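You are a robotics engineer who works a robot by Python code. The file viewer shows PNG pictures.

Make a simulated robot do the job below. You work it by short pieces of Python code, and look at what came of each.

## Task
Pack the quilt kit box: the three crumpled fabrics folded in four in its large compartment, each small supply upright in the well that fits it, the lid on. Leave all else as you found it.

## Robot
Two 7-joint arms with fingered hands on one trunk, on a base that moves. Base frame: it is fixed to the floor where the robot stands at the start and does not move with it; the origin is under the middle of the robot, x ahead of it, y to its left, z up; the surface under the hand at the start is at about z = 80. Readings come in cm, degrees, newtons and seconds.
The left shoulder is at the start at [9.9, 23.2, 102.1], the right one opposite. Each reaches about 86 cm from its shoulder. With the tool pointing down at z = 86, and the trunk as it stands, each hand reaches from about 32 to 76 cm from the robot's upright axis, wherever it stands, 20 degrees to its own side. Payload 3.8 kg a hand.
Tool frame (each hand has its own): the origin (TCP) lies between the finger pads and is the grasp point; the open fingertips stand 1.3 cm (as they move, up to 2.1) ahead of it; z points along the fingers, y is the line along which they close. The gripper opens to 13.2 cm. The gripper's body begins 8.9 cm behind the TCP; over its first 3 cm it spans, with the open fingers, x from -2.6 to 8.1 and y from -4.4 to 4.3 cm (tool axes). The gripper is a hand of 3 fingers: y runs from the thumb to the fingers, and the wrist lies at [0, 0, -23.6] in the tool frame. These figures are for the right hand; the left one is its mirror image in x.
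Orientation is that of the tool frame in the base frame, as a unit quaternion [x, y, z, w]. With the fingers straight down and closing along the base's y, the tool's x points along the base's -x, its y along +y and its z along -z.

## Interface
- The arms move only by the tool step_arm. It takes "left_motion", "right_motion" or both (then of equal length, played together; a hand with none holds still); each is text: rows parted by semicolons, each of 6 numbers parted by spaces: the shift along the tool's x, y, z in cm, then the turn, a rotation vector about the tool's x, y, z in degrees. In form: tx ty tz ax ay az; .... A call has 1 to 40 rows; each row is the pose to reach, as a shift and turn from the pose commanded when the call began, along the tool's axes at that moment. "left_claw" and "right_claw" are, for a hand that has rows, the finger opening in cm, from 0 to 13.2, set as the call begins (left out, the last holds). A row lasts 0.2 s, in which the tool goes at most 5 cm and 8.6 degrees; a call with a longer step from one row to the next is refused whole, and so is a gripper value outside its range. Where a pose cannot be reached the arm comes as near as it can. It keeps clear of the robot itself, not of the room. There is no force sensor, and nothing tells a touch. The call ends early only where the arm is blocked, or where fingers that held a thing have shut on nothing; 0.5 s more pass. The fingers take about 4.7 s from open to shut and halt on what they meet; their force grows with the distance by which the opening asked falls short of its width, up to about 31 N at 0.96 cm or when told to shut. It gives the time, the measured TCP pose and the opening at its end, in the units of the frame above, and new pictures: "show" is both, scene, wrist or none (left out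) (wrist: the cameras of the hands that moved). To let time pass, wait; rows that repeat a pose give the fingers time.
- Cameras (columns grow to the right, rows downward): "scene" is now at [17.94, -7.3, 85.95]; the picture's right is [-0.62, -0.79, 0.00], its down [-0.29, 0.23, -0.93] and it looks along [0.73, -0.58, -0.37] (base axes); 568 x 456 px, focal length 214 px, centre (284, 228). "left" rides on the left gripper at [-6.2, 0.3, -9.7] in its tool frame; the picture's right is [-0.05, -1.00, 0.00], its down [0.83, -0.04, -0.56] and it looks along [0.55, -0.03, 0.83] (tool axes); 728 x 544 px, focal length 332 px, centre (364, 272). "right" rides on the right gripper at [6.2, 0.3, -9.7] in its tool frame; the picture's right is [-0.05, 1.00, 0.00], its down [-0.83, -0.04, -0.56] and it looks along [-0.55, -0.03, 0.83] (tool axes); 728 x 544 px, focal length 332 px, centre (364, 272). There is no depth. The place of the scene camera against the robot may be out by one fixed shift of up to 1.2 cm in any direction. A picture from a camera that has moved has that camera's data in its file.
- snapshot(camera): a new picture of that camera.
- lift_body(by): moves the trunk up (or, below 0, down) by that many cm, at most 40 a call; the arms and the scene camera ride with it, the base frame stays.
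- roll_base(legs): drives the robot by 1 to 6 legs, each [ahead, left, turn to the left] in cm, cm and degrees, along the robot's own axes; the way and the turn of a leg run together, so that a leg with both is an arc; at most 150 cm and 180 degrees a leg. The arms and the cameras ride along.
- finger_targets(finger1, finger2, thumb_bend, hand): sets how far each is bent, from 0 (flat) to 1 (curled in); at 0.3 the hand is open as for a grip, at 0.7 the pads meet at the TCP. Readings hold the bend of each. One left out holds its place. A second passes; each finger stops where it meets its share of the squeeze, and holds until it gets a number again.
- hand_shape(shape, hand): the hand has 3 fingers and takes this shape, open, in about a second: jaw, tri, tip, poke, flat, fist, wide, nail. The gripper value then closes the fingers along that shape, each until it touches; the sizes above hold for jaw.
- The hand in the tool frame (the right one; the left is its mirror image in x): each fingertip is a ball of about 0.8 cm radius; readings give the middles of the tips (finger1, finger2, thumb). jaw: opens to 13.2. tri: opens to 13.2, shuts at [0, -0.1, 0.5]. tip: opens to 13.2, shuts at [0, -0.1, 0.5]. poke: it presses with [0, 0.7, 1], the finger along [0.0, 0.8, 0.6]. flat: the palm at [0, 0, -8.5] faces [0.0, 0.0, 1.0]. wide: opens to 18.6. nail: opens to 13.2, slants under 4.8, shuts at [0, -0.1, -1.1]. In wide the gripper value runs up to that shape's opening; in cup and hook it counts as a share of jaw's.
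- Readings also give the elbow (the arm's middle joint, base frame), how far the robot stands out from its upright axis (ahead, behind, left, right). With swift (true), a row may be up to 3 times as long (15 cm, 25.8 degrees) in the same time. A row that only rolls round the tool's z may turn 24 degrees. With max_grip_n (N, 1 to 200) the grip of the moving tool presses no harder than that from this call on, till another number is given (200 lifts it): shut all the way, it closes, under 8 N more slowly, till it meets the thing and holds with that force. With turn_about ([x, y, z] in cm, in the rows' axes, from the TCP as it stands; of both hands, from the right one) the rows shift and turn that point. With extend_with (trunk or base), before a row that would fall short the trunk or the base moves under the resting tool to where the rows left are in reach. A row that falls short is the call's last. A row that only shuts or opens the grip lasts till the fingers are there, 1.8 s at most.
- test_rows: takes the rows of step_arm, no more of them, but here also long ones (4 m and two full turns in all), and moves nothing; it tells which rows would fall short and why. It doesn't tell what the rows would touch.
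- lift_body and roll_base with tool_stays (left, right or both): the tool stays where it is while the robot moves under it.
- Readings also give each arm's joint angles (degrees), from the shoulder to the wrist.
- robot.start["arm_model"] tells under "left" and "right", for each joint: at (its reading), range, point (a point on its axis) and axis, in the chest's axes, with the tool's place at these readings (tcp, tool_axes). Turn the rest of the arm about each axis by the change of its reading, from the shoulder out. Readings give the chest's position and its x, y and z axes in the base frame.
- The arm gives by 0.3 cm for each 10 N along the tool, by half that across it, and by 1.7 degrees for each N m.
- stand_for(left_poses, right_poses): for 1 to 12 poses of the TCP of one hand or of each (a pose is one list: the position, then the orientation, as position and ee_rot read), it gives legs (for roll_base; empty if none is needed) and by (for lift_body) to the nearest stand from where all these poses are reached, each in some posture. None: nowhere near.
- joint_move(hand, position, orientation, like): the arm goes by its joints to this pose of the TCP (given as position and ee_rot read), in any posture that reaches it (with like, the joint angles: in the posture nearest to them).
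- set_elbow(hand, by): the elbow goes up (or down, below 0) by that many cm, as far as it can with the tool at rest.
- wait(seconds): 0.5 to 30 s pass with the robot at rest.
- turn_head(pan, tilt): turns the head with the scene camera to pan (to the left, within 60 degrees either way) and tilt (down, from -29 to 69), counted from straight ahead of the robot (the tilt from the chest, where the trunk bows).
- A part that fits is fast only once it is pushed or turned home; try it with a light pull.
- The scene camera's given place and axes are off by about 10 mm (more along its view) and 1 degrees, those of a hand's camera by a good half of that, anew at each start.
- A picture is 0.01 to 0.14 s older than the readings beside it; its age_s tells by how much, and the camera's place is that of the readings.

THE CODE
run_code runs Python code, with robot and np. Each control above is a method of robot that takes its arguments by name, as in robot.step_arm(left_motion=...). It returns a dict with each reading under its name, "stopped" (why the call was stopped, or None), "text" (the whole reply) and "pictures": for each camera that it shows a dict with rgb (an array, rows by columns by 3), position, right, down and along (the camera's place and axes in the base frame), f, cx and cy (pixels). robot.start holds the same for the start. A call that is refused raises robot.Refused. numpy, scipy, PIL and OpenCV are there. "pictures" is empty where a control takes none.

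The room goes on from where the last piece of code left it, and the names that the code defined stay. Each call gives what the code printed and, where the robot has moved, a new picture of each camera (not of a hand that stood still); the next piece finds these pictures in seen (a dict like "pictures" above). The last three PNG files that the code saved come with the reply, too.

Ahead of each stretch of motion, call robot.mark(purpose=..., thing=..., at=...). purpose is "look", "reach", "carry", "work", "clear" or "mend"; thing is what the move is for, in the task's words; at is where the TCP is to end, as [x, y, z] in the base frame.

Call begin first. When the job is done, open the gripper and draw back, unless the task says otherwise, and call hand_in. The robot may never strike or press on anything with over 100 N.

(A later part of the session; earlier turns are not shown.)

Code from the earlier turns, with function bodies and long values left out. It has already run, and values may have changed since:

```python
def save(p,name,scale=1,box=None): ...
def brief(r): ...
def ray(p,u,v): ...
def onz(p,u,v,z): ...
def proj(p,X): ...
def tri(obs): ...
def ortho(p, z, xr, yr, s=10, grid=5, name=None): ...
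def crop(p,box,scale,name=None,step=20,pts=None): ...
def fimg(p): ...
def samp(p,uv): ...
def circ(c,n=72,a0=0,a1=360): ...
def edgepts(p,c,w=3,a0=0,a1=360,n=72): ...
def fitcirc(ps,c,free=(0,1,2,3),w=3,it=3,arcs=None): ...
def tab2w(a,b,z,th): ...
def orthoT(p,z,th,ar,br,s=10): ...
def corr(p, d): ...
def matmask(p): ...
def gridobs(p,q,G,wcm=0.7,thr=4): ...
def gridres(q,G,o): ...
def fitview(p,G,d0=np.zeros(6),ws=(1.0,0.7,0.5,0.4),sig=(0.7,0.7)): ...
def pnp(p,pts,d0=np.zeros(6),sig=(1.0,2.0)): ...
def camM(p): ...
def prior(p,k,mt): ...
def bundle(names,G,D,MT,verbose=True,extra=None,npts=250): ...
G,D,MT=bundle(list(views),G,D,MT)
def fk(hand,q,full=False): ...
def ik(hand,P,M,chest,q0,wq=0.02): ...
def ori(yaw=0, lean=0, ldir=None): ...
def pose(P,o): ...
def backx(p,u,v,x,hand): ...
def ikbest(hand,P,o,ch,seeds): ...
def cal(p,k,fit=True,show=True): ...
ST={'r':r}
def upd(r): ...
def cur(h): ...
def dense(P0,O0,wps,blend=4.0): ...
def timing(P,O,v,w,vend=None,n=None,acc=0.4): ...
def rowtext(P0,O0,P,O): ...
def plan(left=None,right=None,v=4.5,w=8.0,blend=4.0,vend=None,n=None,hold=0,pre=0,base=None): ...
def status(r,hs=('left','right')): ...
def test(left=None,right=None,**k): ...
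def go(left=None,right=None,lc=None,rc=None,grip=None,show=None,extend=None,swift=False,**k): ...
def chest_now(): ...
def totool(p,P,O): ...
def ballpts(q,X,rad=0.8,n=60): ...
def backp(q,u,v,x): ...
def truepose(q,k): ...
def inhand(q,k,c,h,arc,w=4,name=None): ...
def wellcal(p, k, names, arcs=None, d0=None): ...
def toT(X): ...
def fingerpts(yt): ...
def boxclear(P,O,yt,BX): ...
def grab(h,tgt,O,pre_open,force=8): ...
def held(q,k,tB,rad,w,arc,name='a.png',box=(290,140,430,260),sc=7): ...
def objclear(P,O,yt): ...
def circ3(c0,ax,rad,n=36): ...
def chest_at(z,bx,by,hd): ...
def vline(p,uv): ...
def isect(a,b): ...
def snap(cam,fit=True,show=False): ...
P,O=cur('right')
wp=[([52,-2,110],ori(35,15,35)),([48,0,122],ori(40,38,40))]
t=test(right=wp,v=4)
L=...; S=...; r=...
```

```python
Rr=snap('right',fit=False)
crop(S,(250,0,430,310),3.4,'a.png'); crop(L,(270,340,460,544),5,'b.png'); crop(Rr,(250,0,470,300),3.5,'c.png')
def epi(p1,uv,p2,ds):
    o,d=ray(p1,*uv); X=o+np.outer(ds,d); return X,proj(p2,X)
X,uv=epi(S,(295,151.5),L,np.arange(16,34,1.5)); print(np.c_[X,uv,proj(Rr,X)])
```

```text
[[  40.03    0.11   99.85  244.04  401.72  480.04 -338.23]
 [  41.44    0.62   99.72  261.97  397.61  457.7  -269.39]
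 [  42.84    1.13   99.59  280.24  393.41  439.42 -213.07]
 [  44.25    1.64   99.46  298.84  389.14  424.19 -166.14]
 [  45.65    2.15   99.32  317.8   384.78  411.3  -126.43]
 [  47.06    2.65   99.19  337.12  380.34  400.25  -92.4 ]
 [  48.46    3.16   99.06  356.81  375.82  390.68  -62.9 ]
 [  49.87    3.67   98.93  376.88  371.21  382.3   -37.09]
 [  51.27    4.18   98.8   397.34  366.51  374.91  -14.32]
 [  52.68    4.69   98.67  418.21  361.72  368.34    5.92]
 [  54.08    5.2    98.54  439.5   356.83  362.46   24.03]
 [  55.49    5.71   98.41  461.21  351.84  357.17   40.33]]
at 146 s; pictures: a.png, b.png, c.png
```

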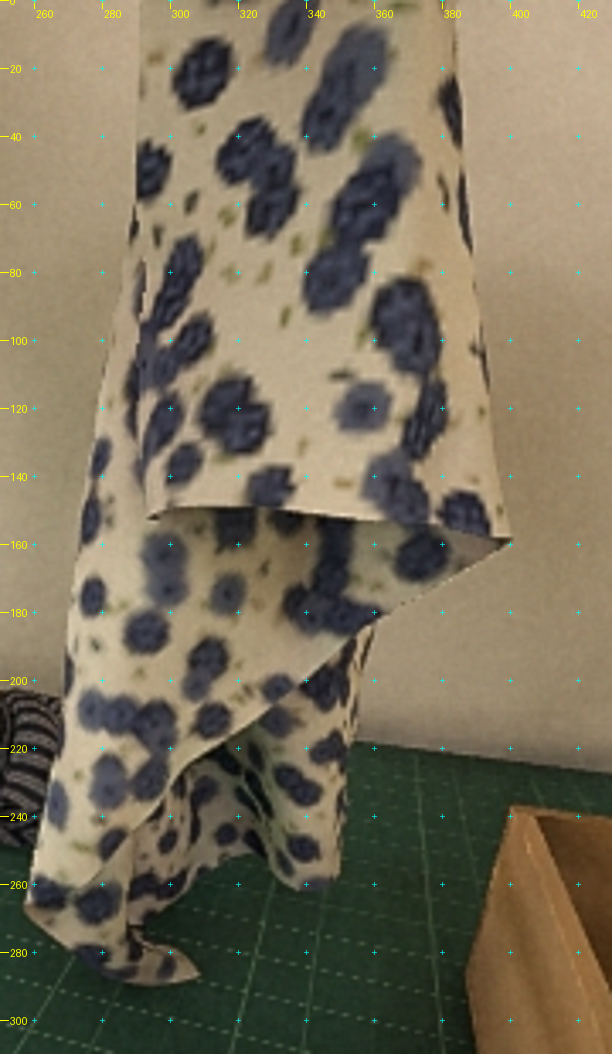

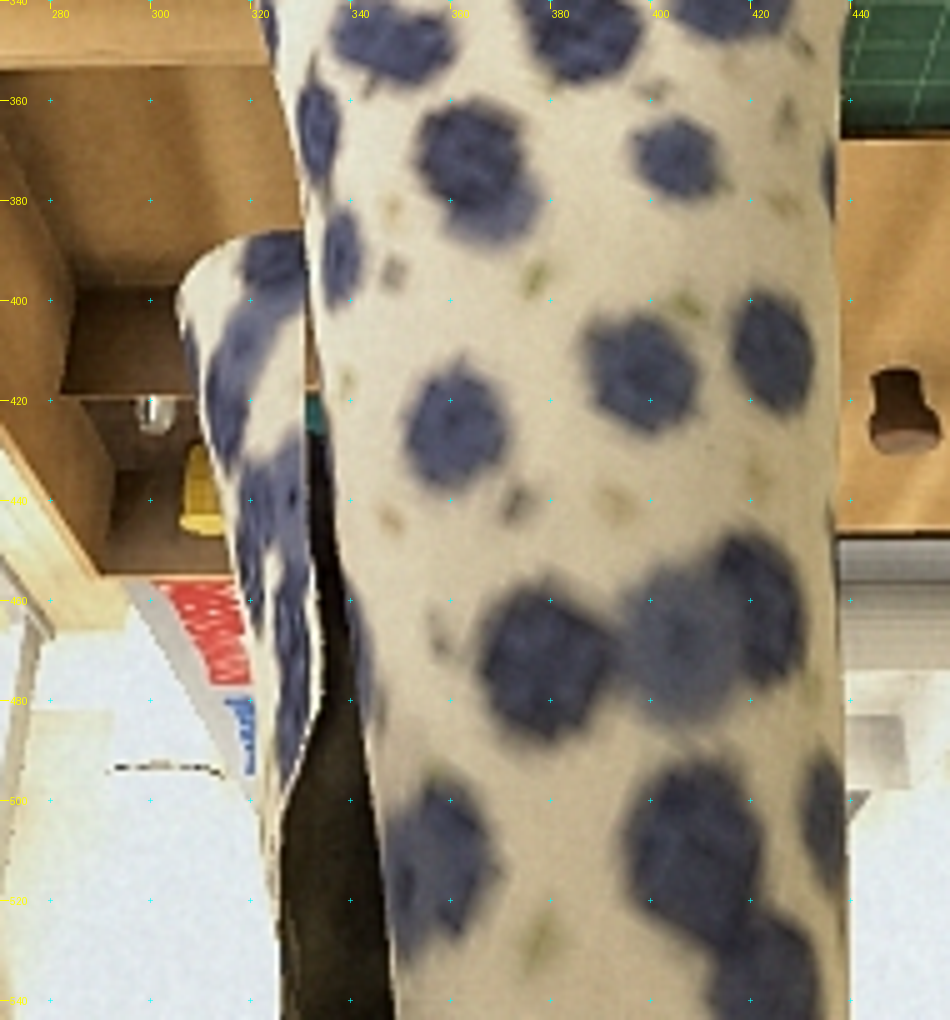

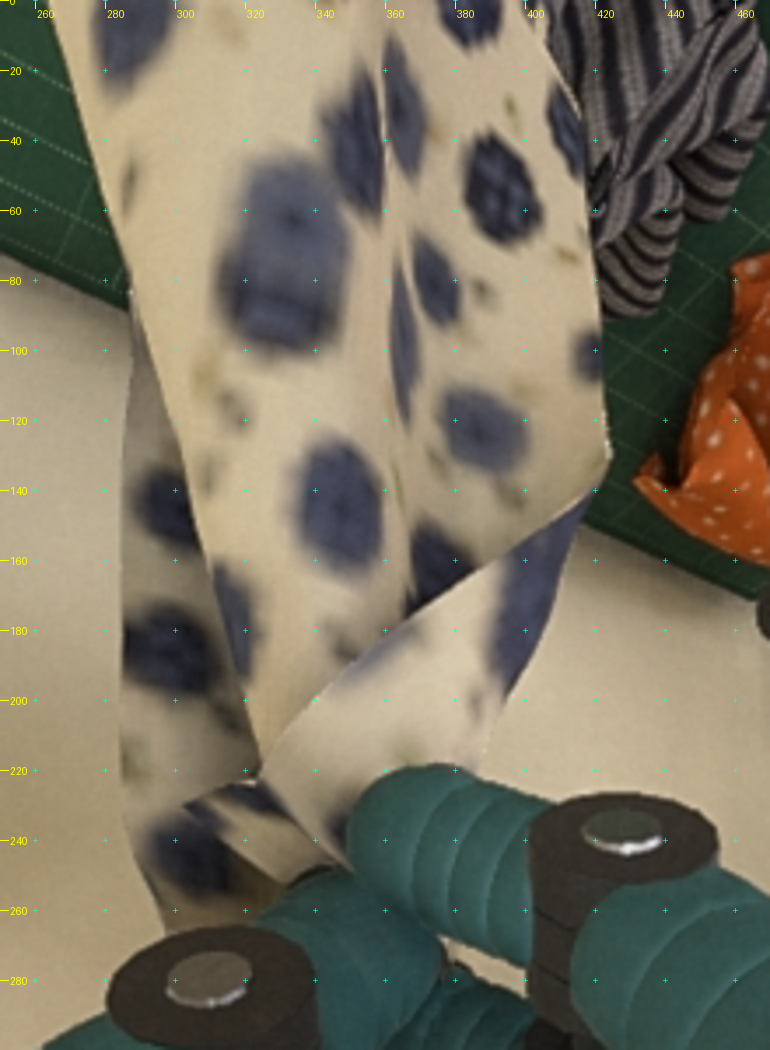

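```python
wp=[([47,0,117],ori(40,34,40)),([40,1.5,109.5],ori(40,28,45))]
t=test(right=wp,v=3)
if t['text'].startswith('every'):
    robot.mark(purpose='work',thing='the spotted fabric (open the flap with the second corner)',at=[40,1.5,109.5])
    r=go(right=wp,v=3)
    S=snap('scene'); L=snap('left'); save(S,'a.png',2); save(L,'b.png',1.5)
```

```text
7 rows: every row is in reach
right fingertips at the last pose, as now bent (base frame): [[39.2, 1.4, 108.5], [40.9, 2.6, 109.6], [40.5, 1.4, 109.1]]
t 147.9 stopped: None base [2.35, -10.43, 0.3] chest [4.01, -10.58, 114.49]
  right [40.1, 1.56, 109.4] [-0.334, 0.91, 0.101, 0.223] open 0.0 q [111.5, 27.6, -52.2, 113.3, 78.8, -95.9, -22.4] elb [40.69, -33.21, 120.51]
    right rows 7 err [ 0.1   0.06 -0.1 ] deg 0.55
at 148 s; pictures: scene, right, a.png, b.png
```

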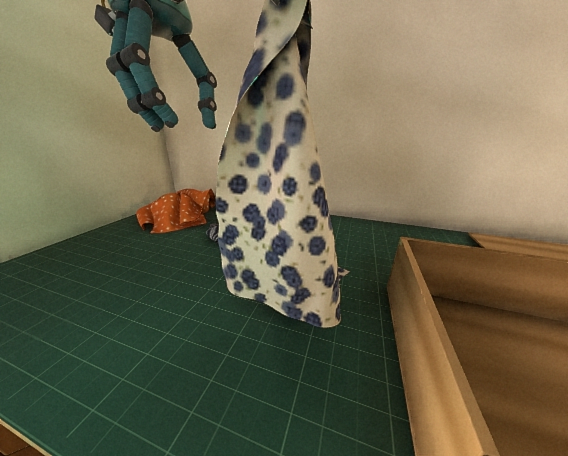

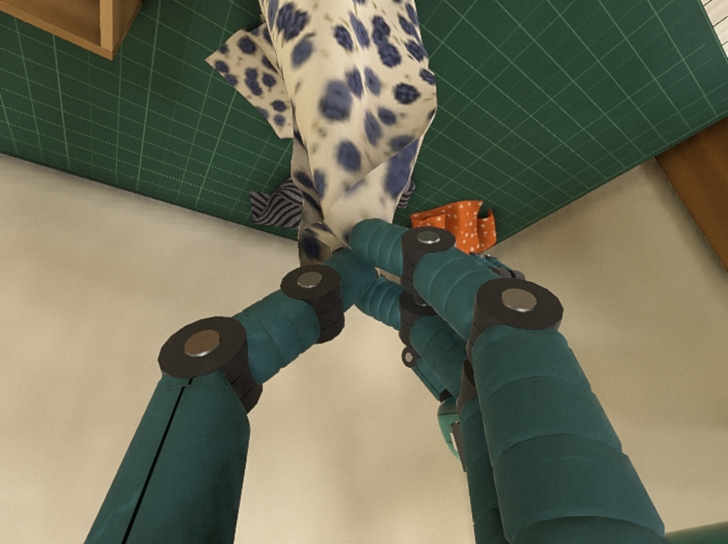

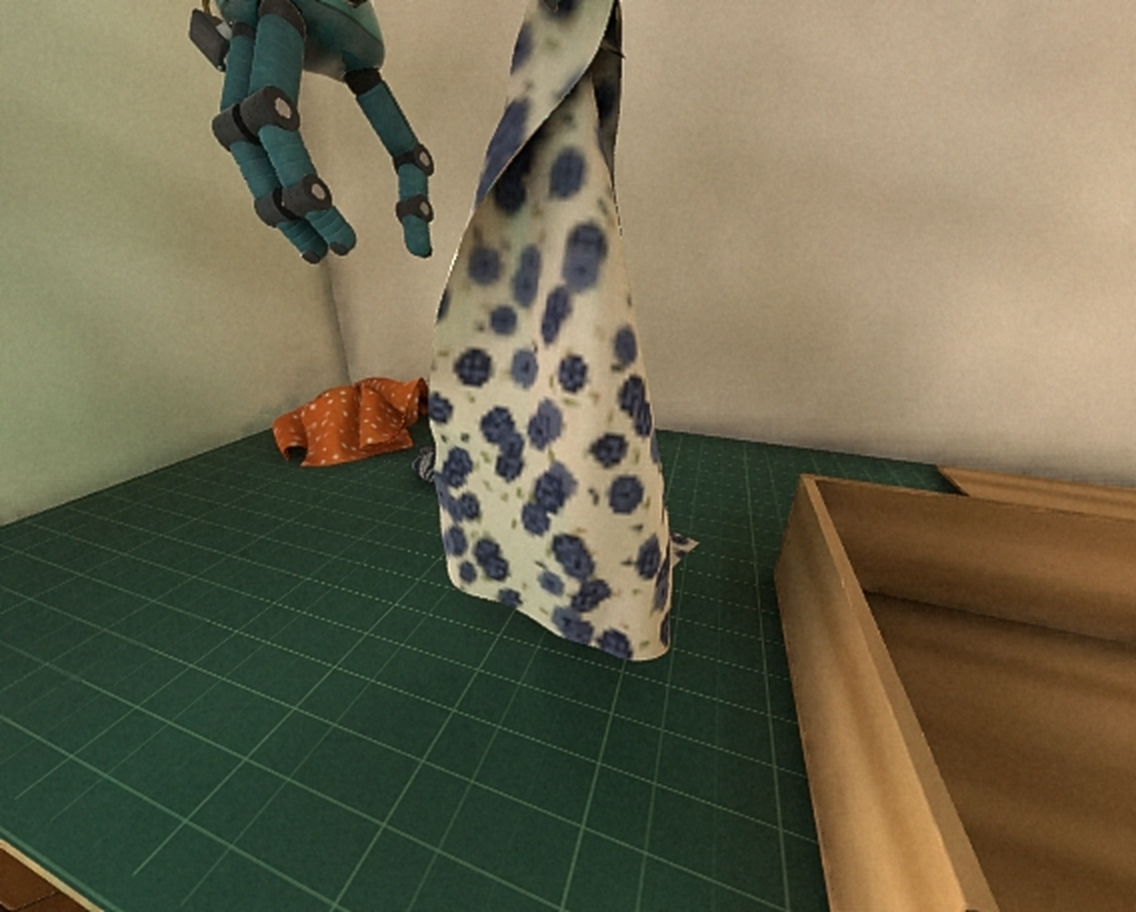

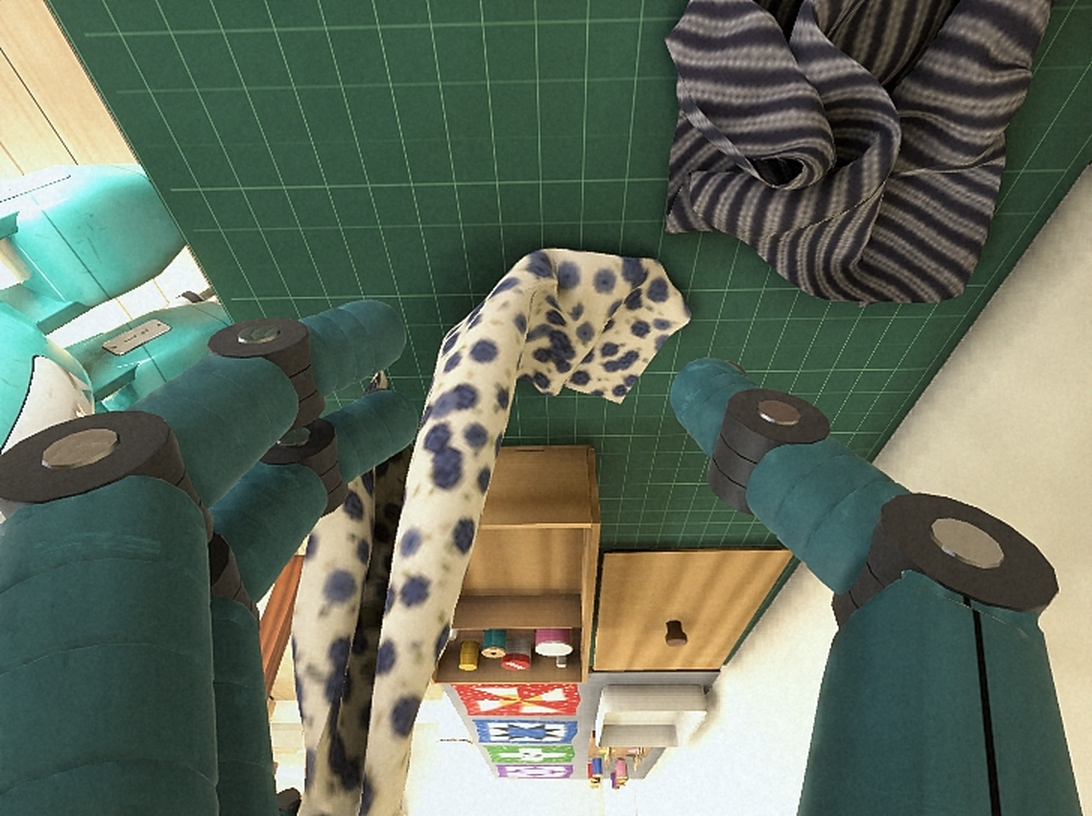

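```python
X,uv=epi(S,(227,293),L,np.arange(16,30,1.5)); print(np.c_[X,uv])
crop(L,(190,200,340,420),4,'c.png')
OL=ori(90,45,-90); wp=[([41.5,13,90],OL)]
t=test(left=wp+[([41.5,3,88],None)])
if t['text'].startswith('every'):
    robot.mark(purpose='reach',thing='the spotted fabric, second corner',at=[41.5,3,88])
    r=go(left=wp,lc=3.0)
    S=snap('scene'); L=snap('left'); crop(S,(120,130,400,350),4,'a.png'); crop(L,(220,130,520,400),3.6,'b.png')
```

```text
[[ 34.25   2.67  90.88 197.81 287.99]
 [ 35.11   3.41  89.91 208.87 274.56]
 [ 35.97   4.16  88.93 219.8  261.27]
 [ 36.84   4.91  87.96 230.61 248.14]
 [ 37.7    5.66  86.99 241.3  235.15]
 [ 38.56   6.41  86.02 251.88 222.31]
 [ 39.43   7.16  85.05 262.33 209.61]
 [ 40.29   7.91  84.08 272.67 197.05]
 [ 41.15   8.66  83.1  282.9  184.63]
 [ 42.02   9.41  82.13 293.02 172.34]]
8 rows: every row is in reach
left fingertips at the last pose, as now bent (base frame): [[37.6, 3.6, 86.8], [37.8, 1.8, 88.4], [45.3, 2.8, 87.7]]
t 152.1 stopped: None base [2.35, -10.42, 0.3] chest [4.0, -10.58, 114.5]
  left [41.48, 13.06, 90.01] [0.655, -0.652, 0.27, 0.27] open 3.08 q [56.2, 94.9, -55.7, 115.3, -44.9, 50.0, 12.5] elb [17.41, 44.18, 117.0]
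    left rows 6 err [-0.02  0.06  0.01] deg 0.26
at 152 s; pictures: scene, left, c.png, a.png, b.png
```

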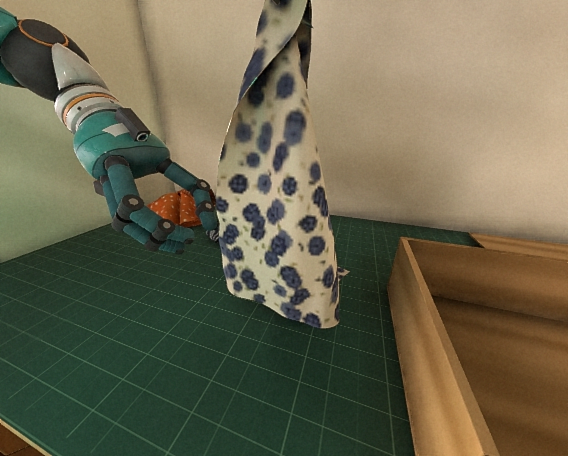

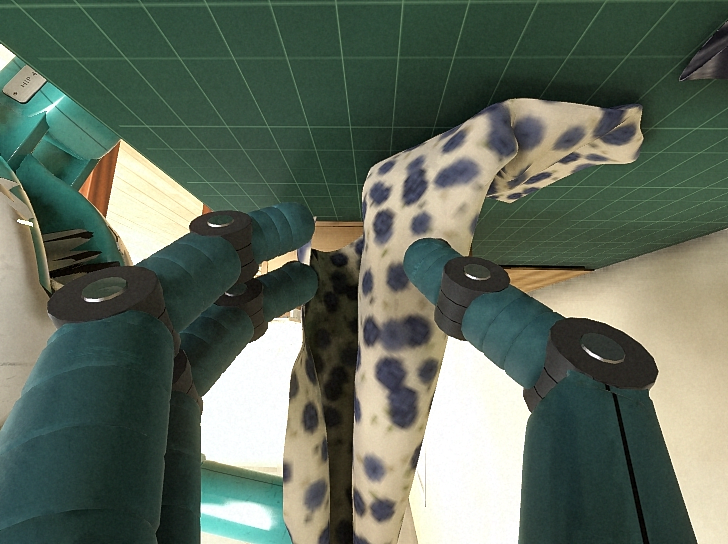

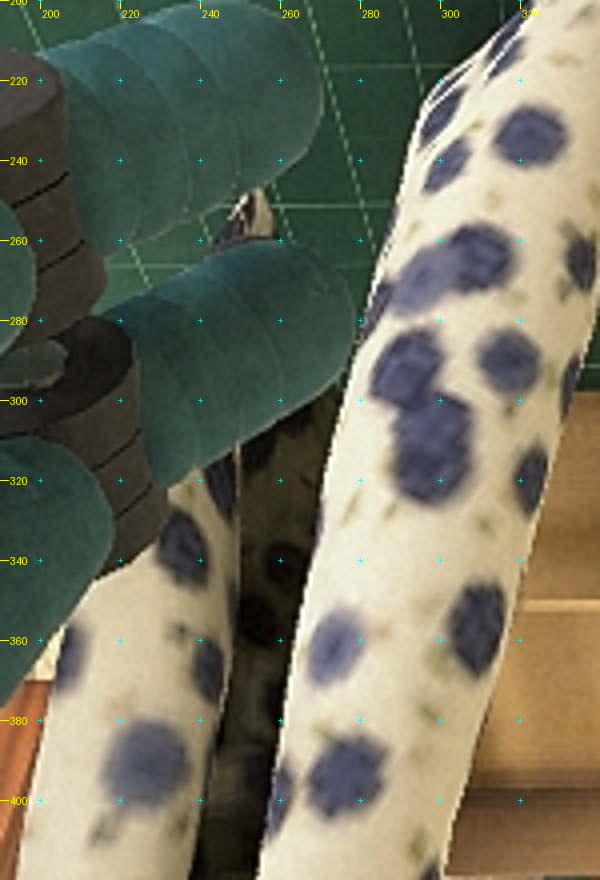

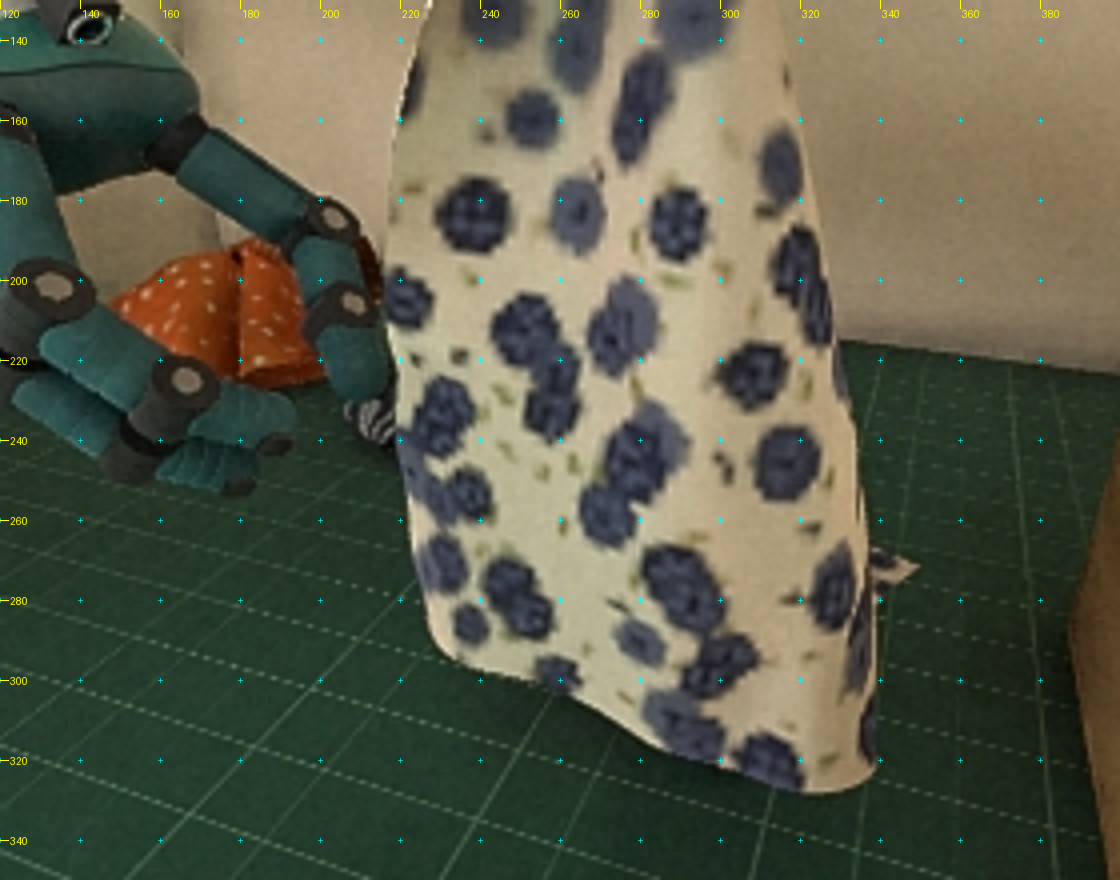

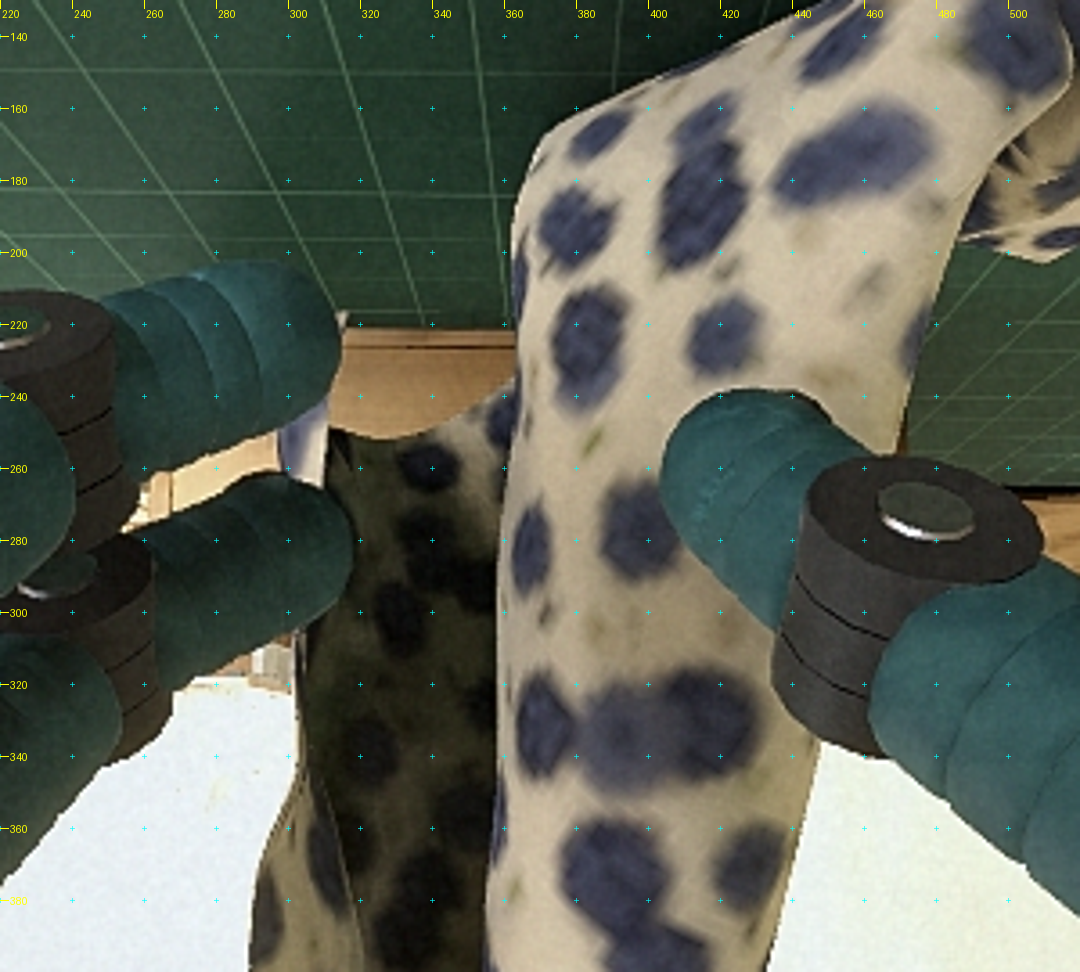

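```python
B,e=tri([(L,316,216),(S,228,291)]); print(B,e)
def planehit(p,uv,p0,n):
    o,d=ray(p,*uv); return o+d*((p0-o)@n)/(d@n)
for uv in [(316,216),(310,250),(304,310),(303,340),(318,390)]:
    X,u2=epi(L,uv,S,np.arange(14,26,0.1))
    # match to the flap's left silhouette in the scene picture
    sil=np.interp(u2[:,1],[140,160,200,240,270,291],[226,219,216,219.5,224.5,228]); k=np.argmin(abs(u2[:,0]-sil)); print(uv,X[k],u2[k])
print('body near surface',[planehit(L,uv,np.array([0,5.,0]),np.array([0,1.,0])) for uv in [(363,200),(360,260),(357,330)]])
Pt,Ot=truepose(L,'L'); offL=Pt-cur('left')[0]; print(offL)
```

```text
[39.02  6.73 85.73] [array([0.9, 0.7]), array([-0.5,  0.6])]
(316, 216) [38.95  6.6  85.63] [228.22 293.07]
(310, 250) [38.69  6.47 87.78] [225.64 278.17]
(304, 310) [38.56  6.48 91.42] [220.69 246.76]
(303, 340) [38.61  6.52 93.14] [218.66 229.45]
(318, 390) [39.69  7.3  95.74] [215.96 196.72]
body near surface [array([41.85,  5.  , 83.76]), array([41.77,  5.  , 87.94]), array([41.72,  5.  , 92.45])]
[0.07 1.88 0.44]
at 152 s; pictures: none, as the robot has not moved
```

```python
def cal(p,k,fit=True,show=True):
    d=prior(p,k,MT)
    if fit:
        d2,o,m=fitview(p,G,d,ws=(0.8,0.6,0.4),sig=(0.25,0.3)); dv=d2-d
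        ok=m is not None and len(o)>60 and np.abs(dv[3:]).max()<0.75 and np.abs(dv[:3]).max()<0.8 and m<0.6
        if show or not ok: print('cal',k,'dev',dv,'n',len(o),'res',m if m is None else round(m,2),'' if ok else 'REJECTED')
        if ok: d=d2
    q=corr(p,d); q['_d']=d; q['_raw']=p
    return q
L=cal(L['_raw'],'L',False); S=cal(S['_raw'],'S')
B,e=tri([(L,316,216),(S,228,291)]); print(B,e)
for uv in [(316,216),(310,250),(304,310),(303,340),(318,390)]:
    X,u2=epi(L,uv,S,np.arange(14,26,0.1))
    sil=np.interp(u2[:,1],[140,160,200,240,270,291],[226,219,216,219.5,224.5,228]); k=np.argmin(abs(u2[:,0]-sil)); print(uv,X[k],u2[k])
print('body near surface',[planehit(L,uv,np.array([0,5.,0]),np.array([0,1.,0])) for uv in [(363,200),(360,260),(357,330)]])
```

```text
cal S dev [-0.02 -0.02  0.02 -0.05 -0.04  0.01] n 776 res 0.17 
[39.05  6.58 85.94] [array([-1.6, -1.2]), array([ 0.7, -0.9])]
(316, 216) [39.17  6.77 86.08] [227.78 287.91]
(310, 250) [38.96  6.7  88.02] [225.23 274.1 ]
(304, 310) [38.87  6.76 91.27] [220.64 245.98]
(303, 340) [38.93  6.79 92.8 ] [218.93 230.89]
(318, 390) [39.92  7.55 95.1 ] [216.22 202.52]
body near surface [array([41.76,  5.  , 84.23]), array([41.71,  5.  , 88.05]), array([41.7 ,  5.  , 92.15])]
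at 152 s; pictures: none, as the robot has not moved
```

```python
r=go(left=[([38.4,10.2,89.3],OL),([38.35,5.2,87.6],None)],lc=2.5,v=2.2,blend=1.5)
S=snap('scene'); L=snap('left',False); crop(S,(120,170,340,350),4,'a.png'); crop(L,(240,130,480,370),4,'b.png')
```

```text
t 153.7 stopped: None base [2.35, -10.42, 0.3] chest [3.98, -10.58, 114.54]
  left [38.31, 5.16, 87.64] [-0.653, 0.654, -0.27, -0.271] open 2.57 q [61.0, 88.3, -63.1, 126.4, -61.6, 38.6, 31.0] elb [20.2, 43.29, 114.6]
    left rows 6 err [-0.04 -0.04  0.04] deg 0.12
at 154 s; pictures: scene, left, a.png, b.png
```

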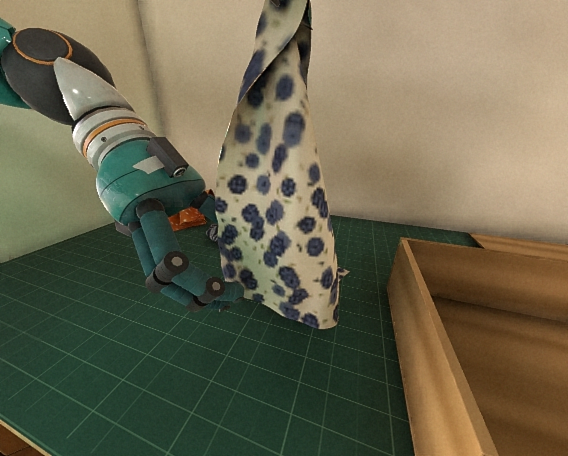

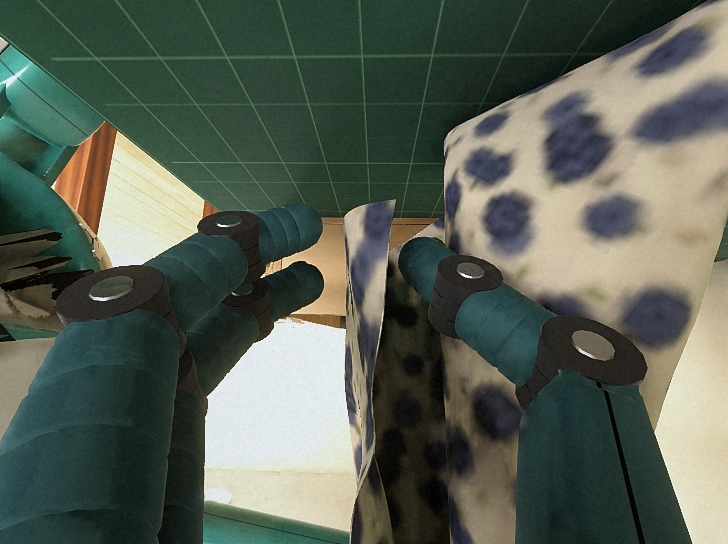

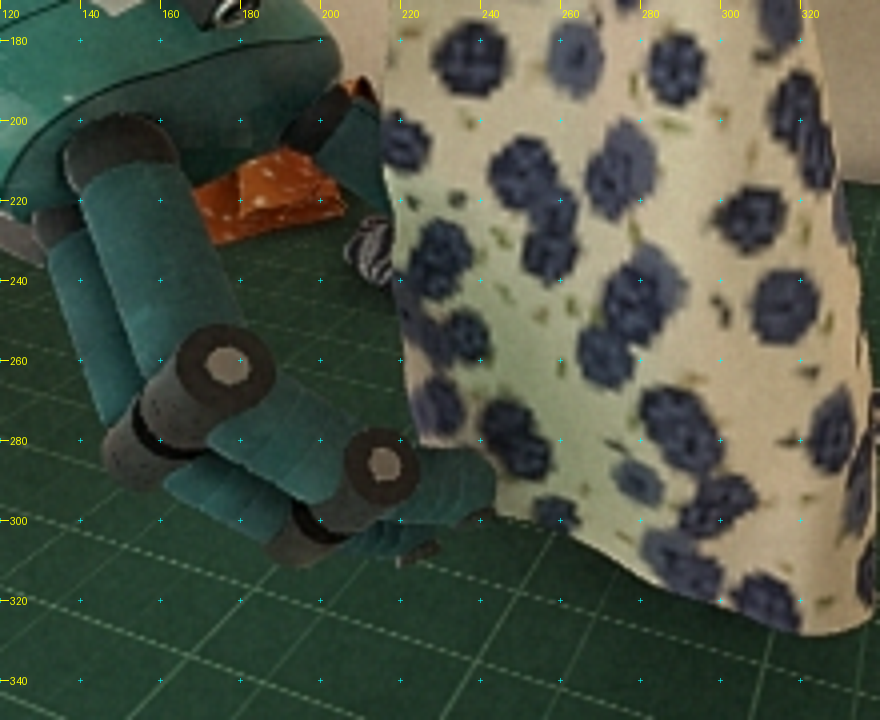

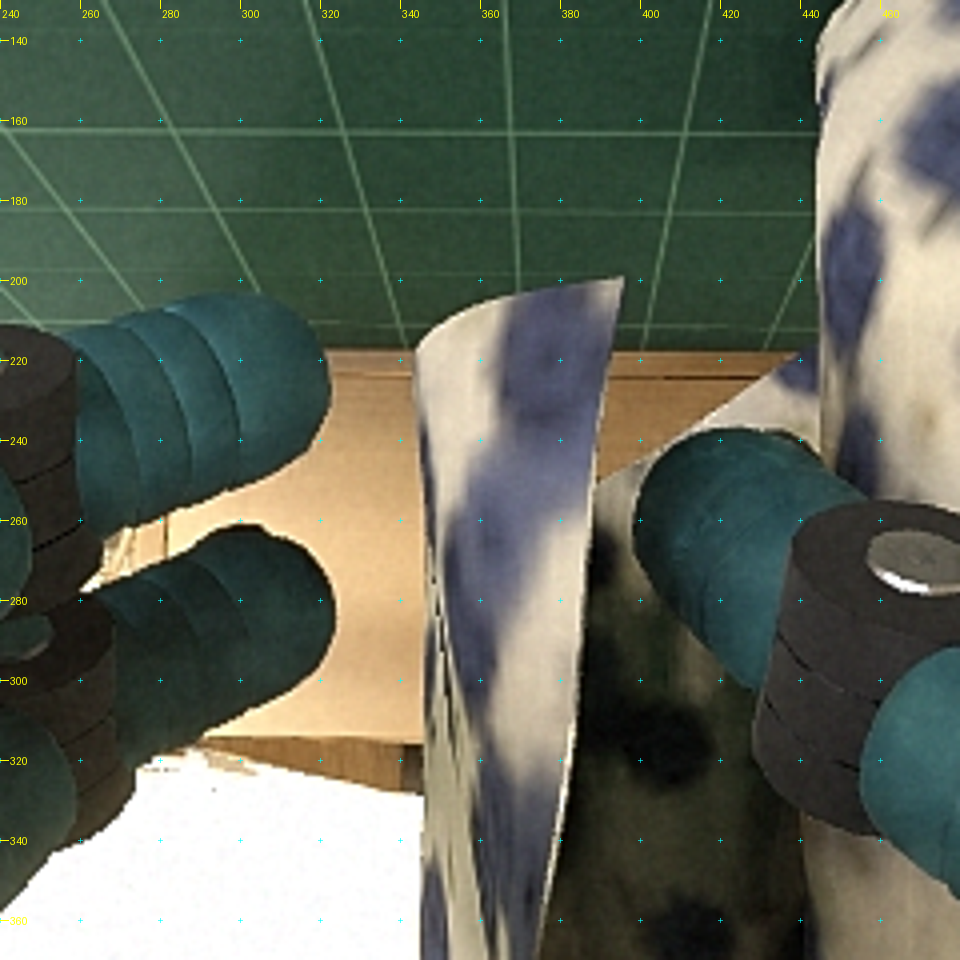

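```python
print(tri([(L,396,199),(S,228,291)]))
r=upd(robot.step_arm(left_motion='0 0 0 0 0 0',left_claw=0,max_grip_n=200,show='both')); status(r,['left']); print(r['left_fingertips'])
crop(r['pictures']['left'],(240,130,480,370),4,'b.png')
```

```text
(array([39.29,  6.71, 85.88]), [array([-4.7, -4.1]), array([ 1. , -1.7])])
t 156.2 stopped: None base [2.35, -10.42, 0.3] chest [3.96, -10.57, 114.54]
  left [38.26, 5.21, 87.67] [-0.653, 0.653, -0.271, -0.272] open 0.0 q [61.0, 88.4, -63.0, 126.5, -61.5, 38.7, 30.9] elb [20.1, 43.3, 114.6]
[[-1.25, 0.18, 0.5], [1.22, 0.36, 0.61], [0.02, -0.23, 0.34]]
at 156 s; pictures: scene, left, b.png
```

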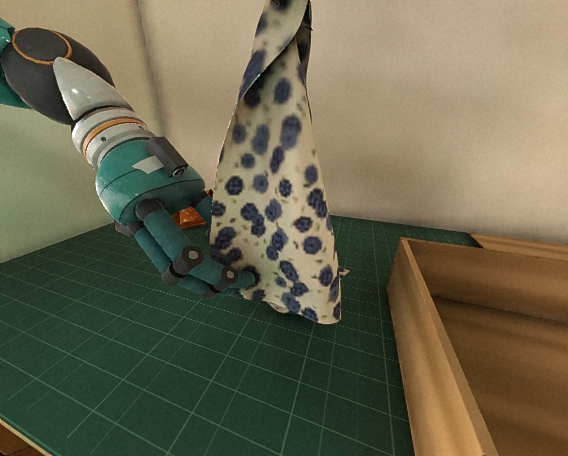

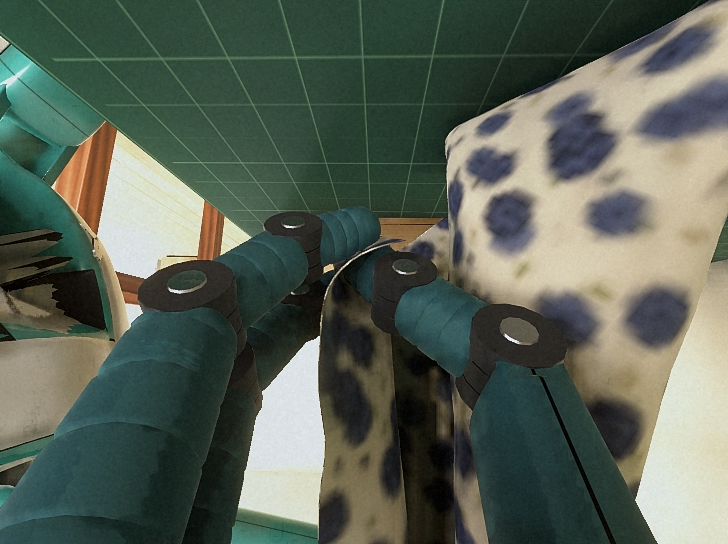

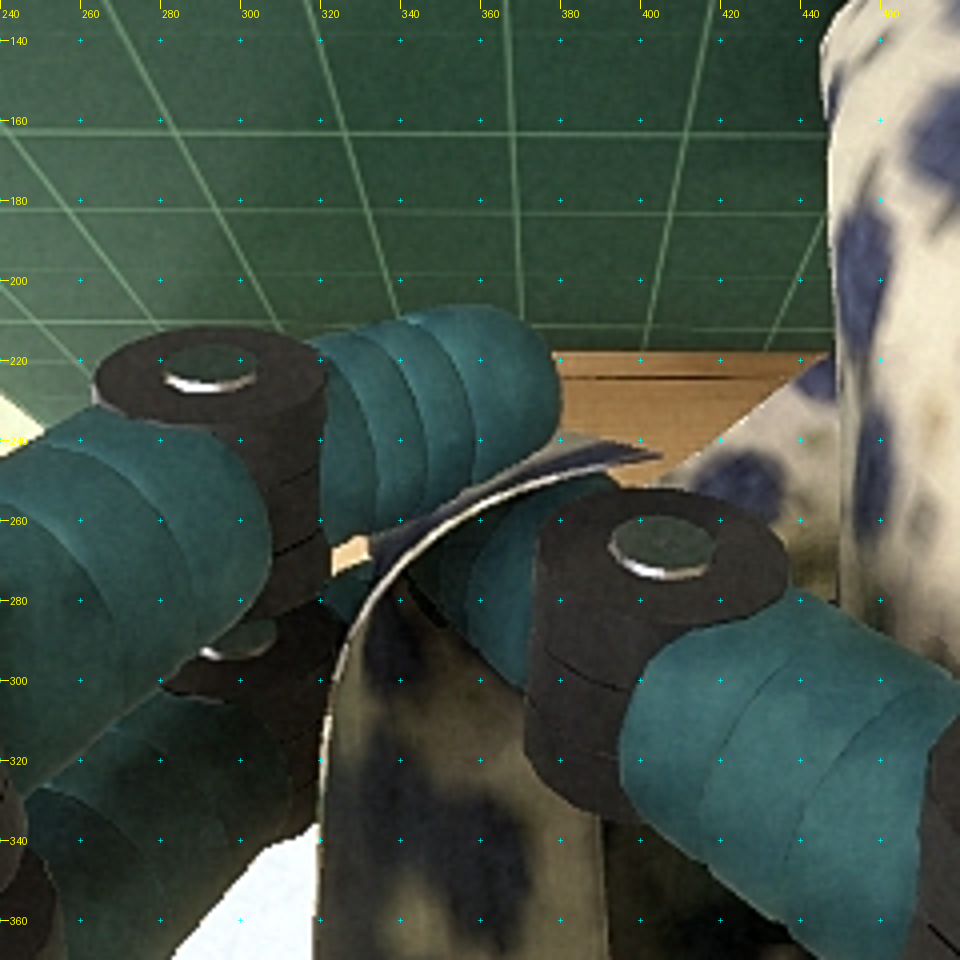

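```python
def ori2(yaw,fwd=0,side=0):
    # fingers down turned by yaw; then tipped toward +x by fwd and toward +y by side (degrees)
    a=np.hypot(fwd,side)
    return ori(yaw,a,np.degrees(np.arctan2(side,fwd))) if a>0 else ori(yaw)
def pin(P,O): return np.array(P,float)-O.apply([0,0,0.45])
OLh=ori2(90,28,-8); ORh=ori2(-80,28,12)
wl=[([40,11,100],ori2(90,10,-30)),([46,19,116],ori2(90,24,-12)),(pin([52,21,123],OLh),OLh)]
wr=[([42,0,113],ori2(10,26,14)),([47,-0.5,120],ori2(-45,28,12)),(pin([52,-0.3,123],ORh),ORh)]
pl=plan(left=wl,right=wr,v=4)
print(np.linalg.norm(pl['left'][0]-pl['right'][0],axis=1))
t=test(left=wl,right=wr,v=4)
for h,wp in (('left',wl),('right',wr)):
    q_=np.array(ST['r'][h+'_joint angles'])
    for P_,O_ in wp:
        q_,e,pts=ik(h,P_,O_.as_matrix(),chest_now(),q_); print(h,q_.round(),round(e,2),pts[3].round())
```

```text
[21.68 20.8  19.86 19.12 18.58 18.19 17.99 17.99 18.17 18.52 19.04 19.61 20.08 20.47 20.85 21.23 21.45]
17 rows: every row is in reach
left fingertips at the last pose, as now bent (base frame): [[51.9, 22.1, 122.8], [51.8, 19.7, 122.9], [52.2, 20.9, 123.1]]
right fingertips at the last pose, as now bent (base frame): [[52.2, 0.9, 123.2], [52.6, -1.5, 122.9], [51.7, -0.4, 122.8]]
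left [ 75. 104. -52. 133. -63.  54.  45.] 0.0 [ 15.  44. 123.]
left [ 96. 101. -43. 118. -69.  85.  48.] 0.0 [ 17.  43. 125.]
left [108.  89. -45. 100. -78.  98.  42.] 0.0 [ 23.  40. 126.]
right [ 116.   27.  -51.  110.   79. -103.    5.] 0.0 [ 40. -32. 123.]
right [ 121.   26.  -46.   95.   77. -108.   46.] 0.0 [ 39. -31. 126.]
right [ 123.   24.  -44.   80.   74. -108.   69.] 0.0 [ 39. -30. 127.]
at 156 s; pictures: scene
```

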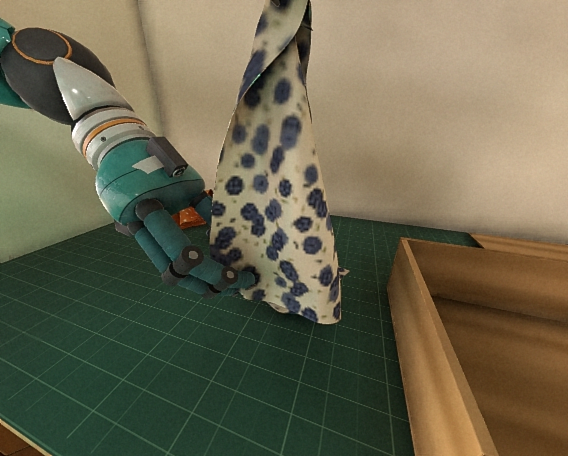

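```python
robot.mark(purpose='work',thing='the spotted fabric (spread it between both hands)',at=[52,21,123])
r=go(left=wl,right=wr,v=4,show='wrist')
r=upd(robot.turn_head(pan=30,tilt=8)); S=cal(r['pictures']['scene'],'S'); save(S,'a.png',2)
```

```text
t 160.3 stopped: None base [2.35, -10.43, 0.3] chest [4.08, -10.57, 114.44]
  left [51.94, 20.87, 123.37] [-0.683, 0.686, -0.219, 0.12] open 0.0 q [106.2, 88.0, -42.2, 99.5, -79.0, 99.9, 42.0] elb [23.29, 39.9, 125.81]
  right [51.82, -0.37, 123.35] [0.625, 0.736, 0.234, 0.114] open 0.0 q [127.7, 28.4, -51.7, 80.3, 81.7, -101.8, 71.0] elb [38.0, -31.3, 129.61]
    left rows 17 err [ 0.15 -0.19 -0.02] deg 0.35
    right rows 17 err [ 0.03  0.02 -0.04] deg 0.83
cal S dev [-0.04  0.03  0.07 -0.08  0.01 -0.13] n 897 res 0.17
at 162 s; pictures: scene, right, left, a.png
```

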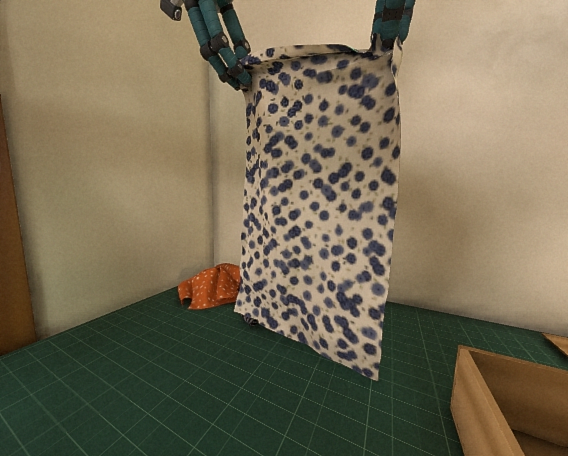

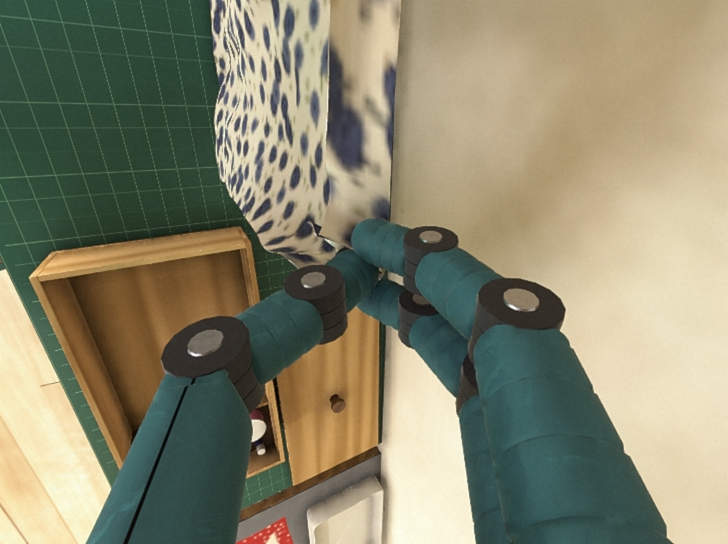

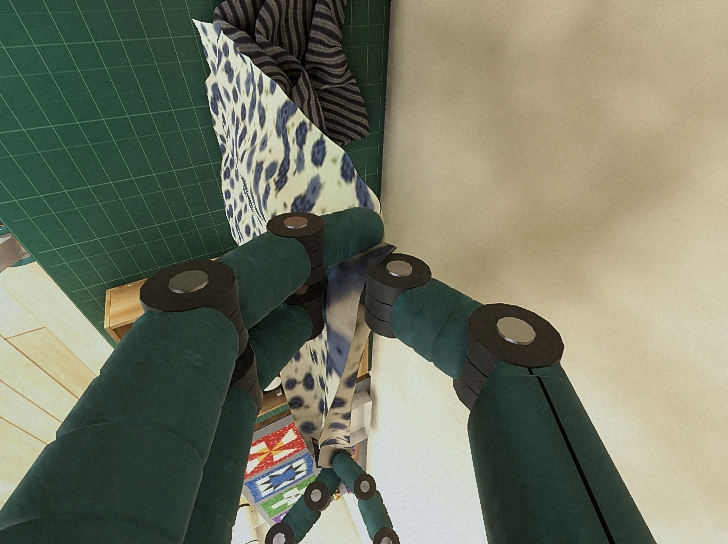

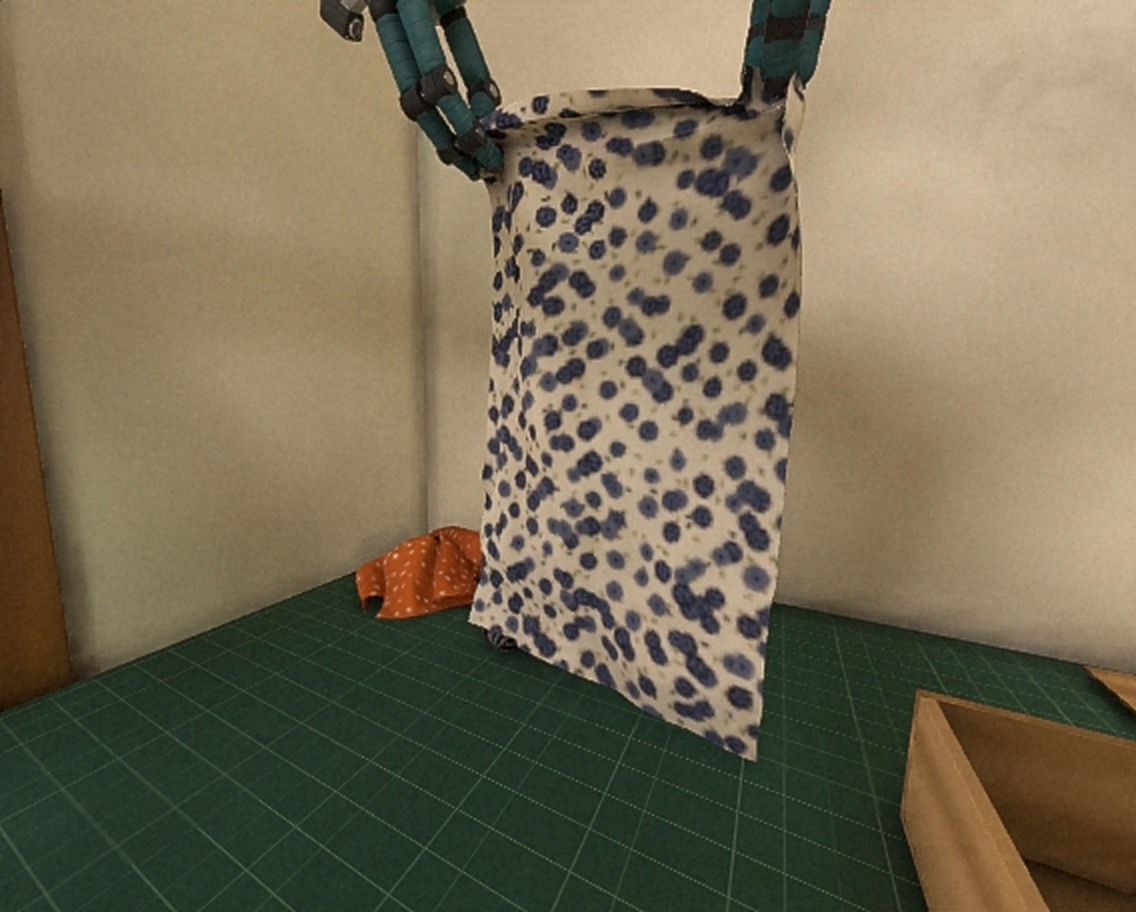

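```python
L=snap('left',show=True); Rr=snap('right',show=True); S=snap('scene')
Cc,e=tri([(S,234.5,311),(L,193,19)]); print(Cc,e)
for x in (50,51,52,53): print(x,planehit(S,(378,380),np.array([x,0,0.]),np.array([1,0,0.])),planehit(S,(234.5,311),np.array([x,0,0.]),np.array([1,0,0.])),proj(Rr,planehit(S,(378,380),np.array([x,0,0.]),np.array([1,0,0.]))))
crop(S,(200,10,430,130),5,'a.png'); crop(Rr,(190,120,440,320),4.4,'b.png')
```

```text
cal L dev [-0.17  0.28  0.15  0.04  0.1   0.27] n 855 res 0.17 
cal R dev [-0.08 -0.17  0.16 -0.09 -0.14 -0.  ] n 592 res 0.17 
[52.45 23.44 83.84] [array([-0.4,  0.1]), array([0.7, 0.7])]
50 [50.   -2.14 83.61] [50.   20.99 85.73] [207.54 176.26]
51 [51.   -2.08 82.78] [51.   21.95 84.98] [215.11 175.02]
52 [52.   -2.02 81.95] [52.   22.9  84.23] [222.31 173.85]
53 [53.   -1.96 81.12] [53.   23.86 83.48] [229.18 172.73]
at 166 s; pictures: a.png, b.png
```

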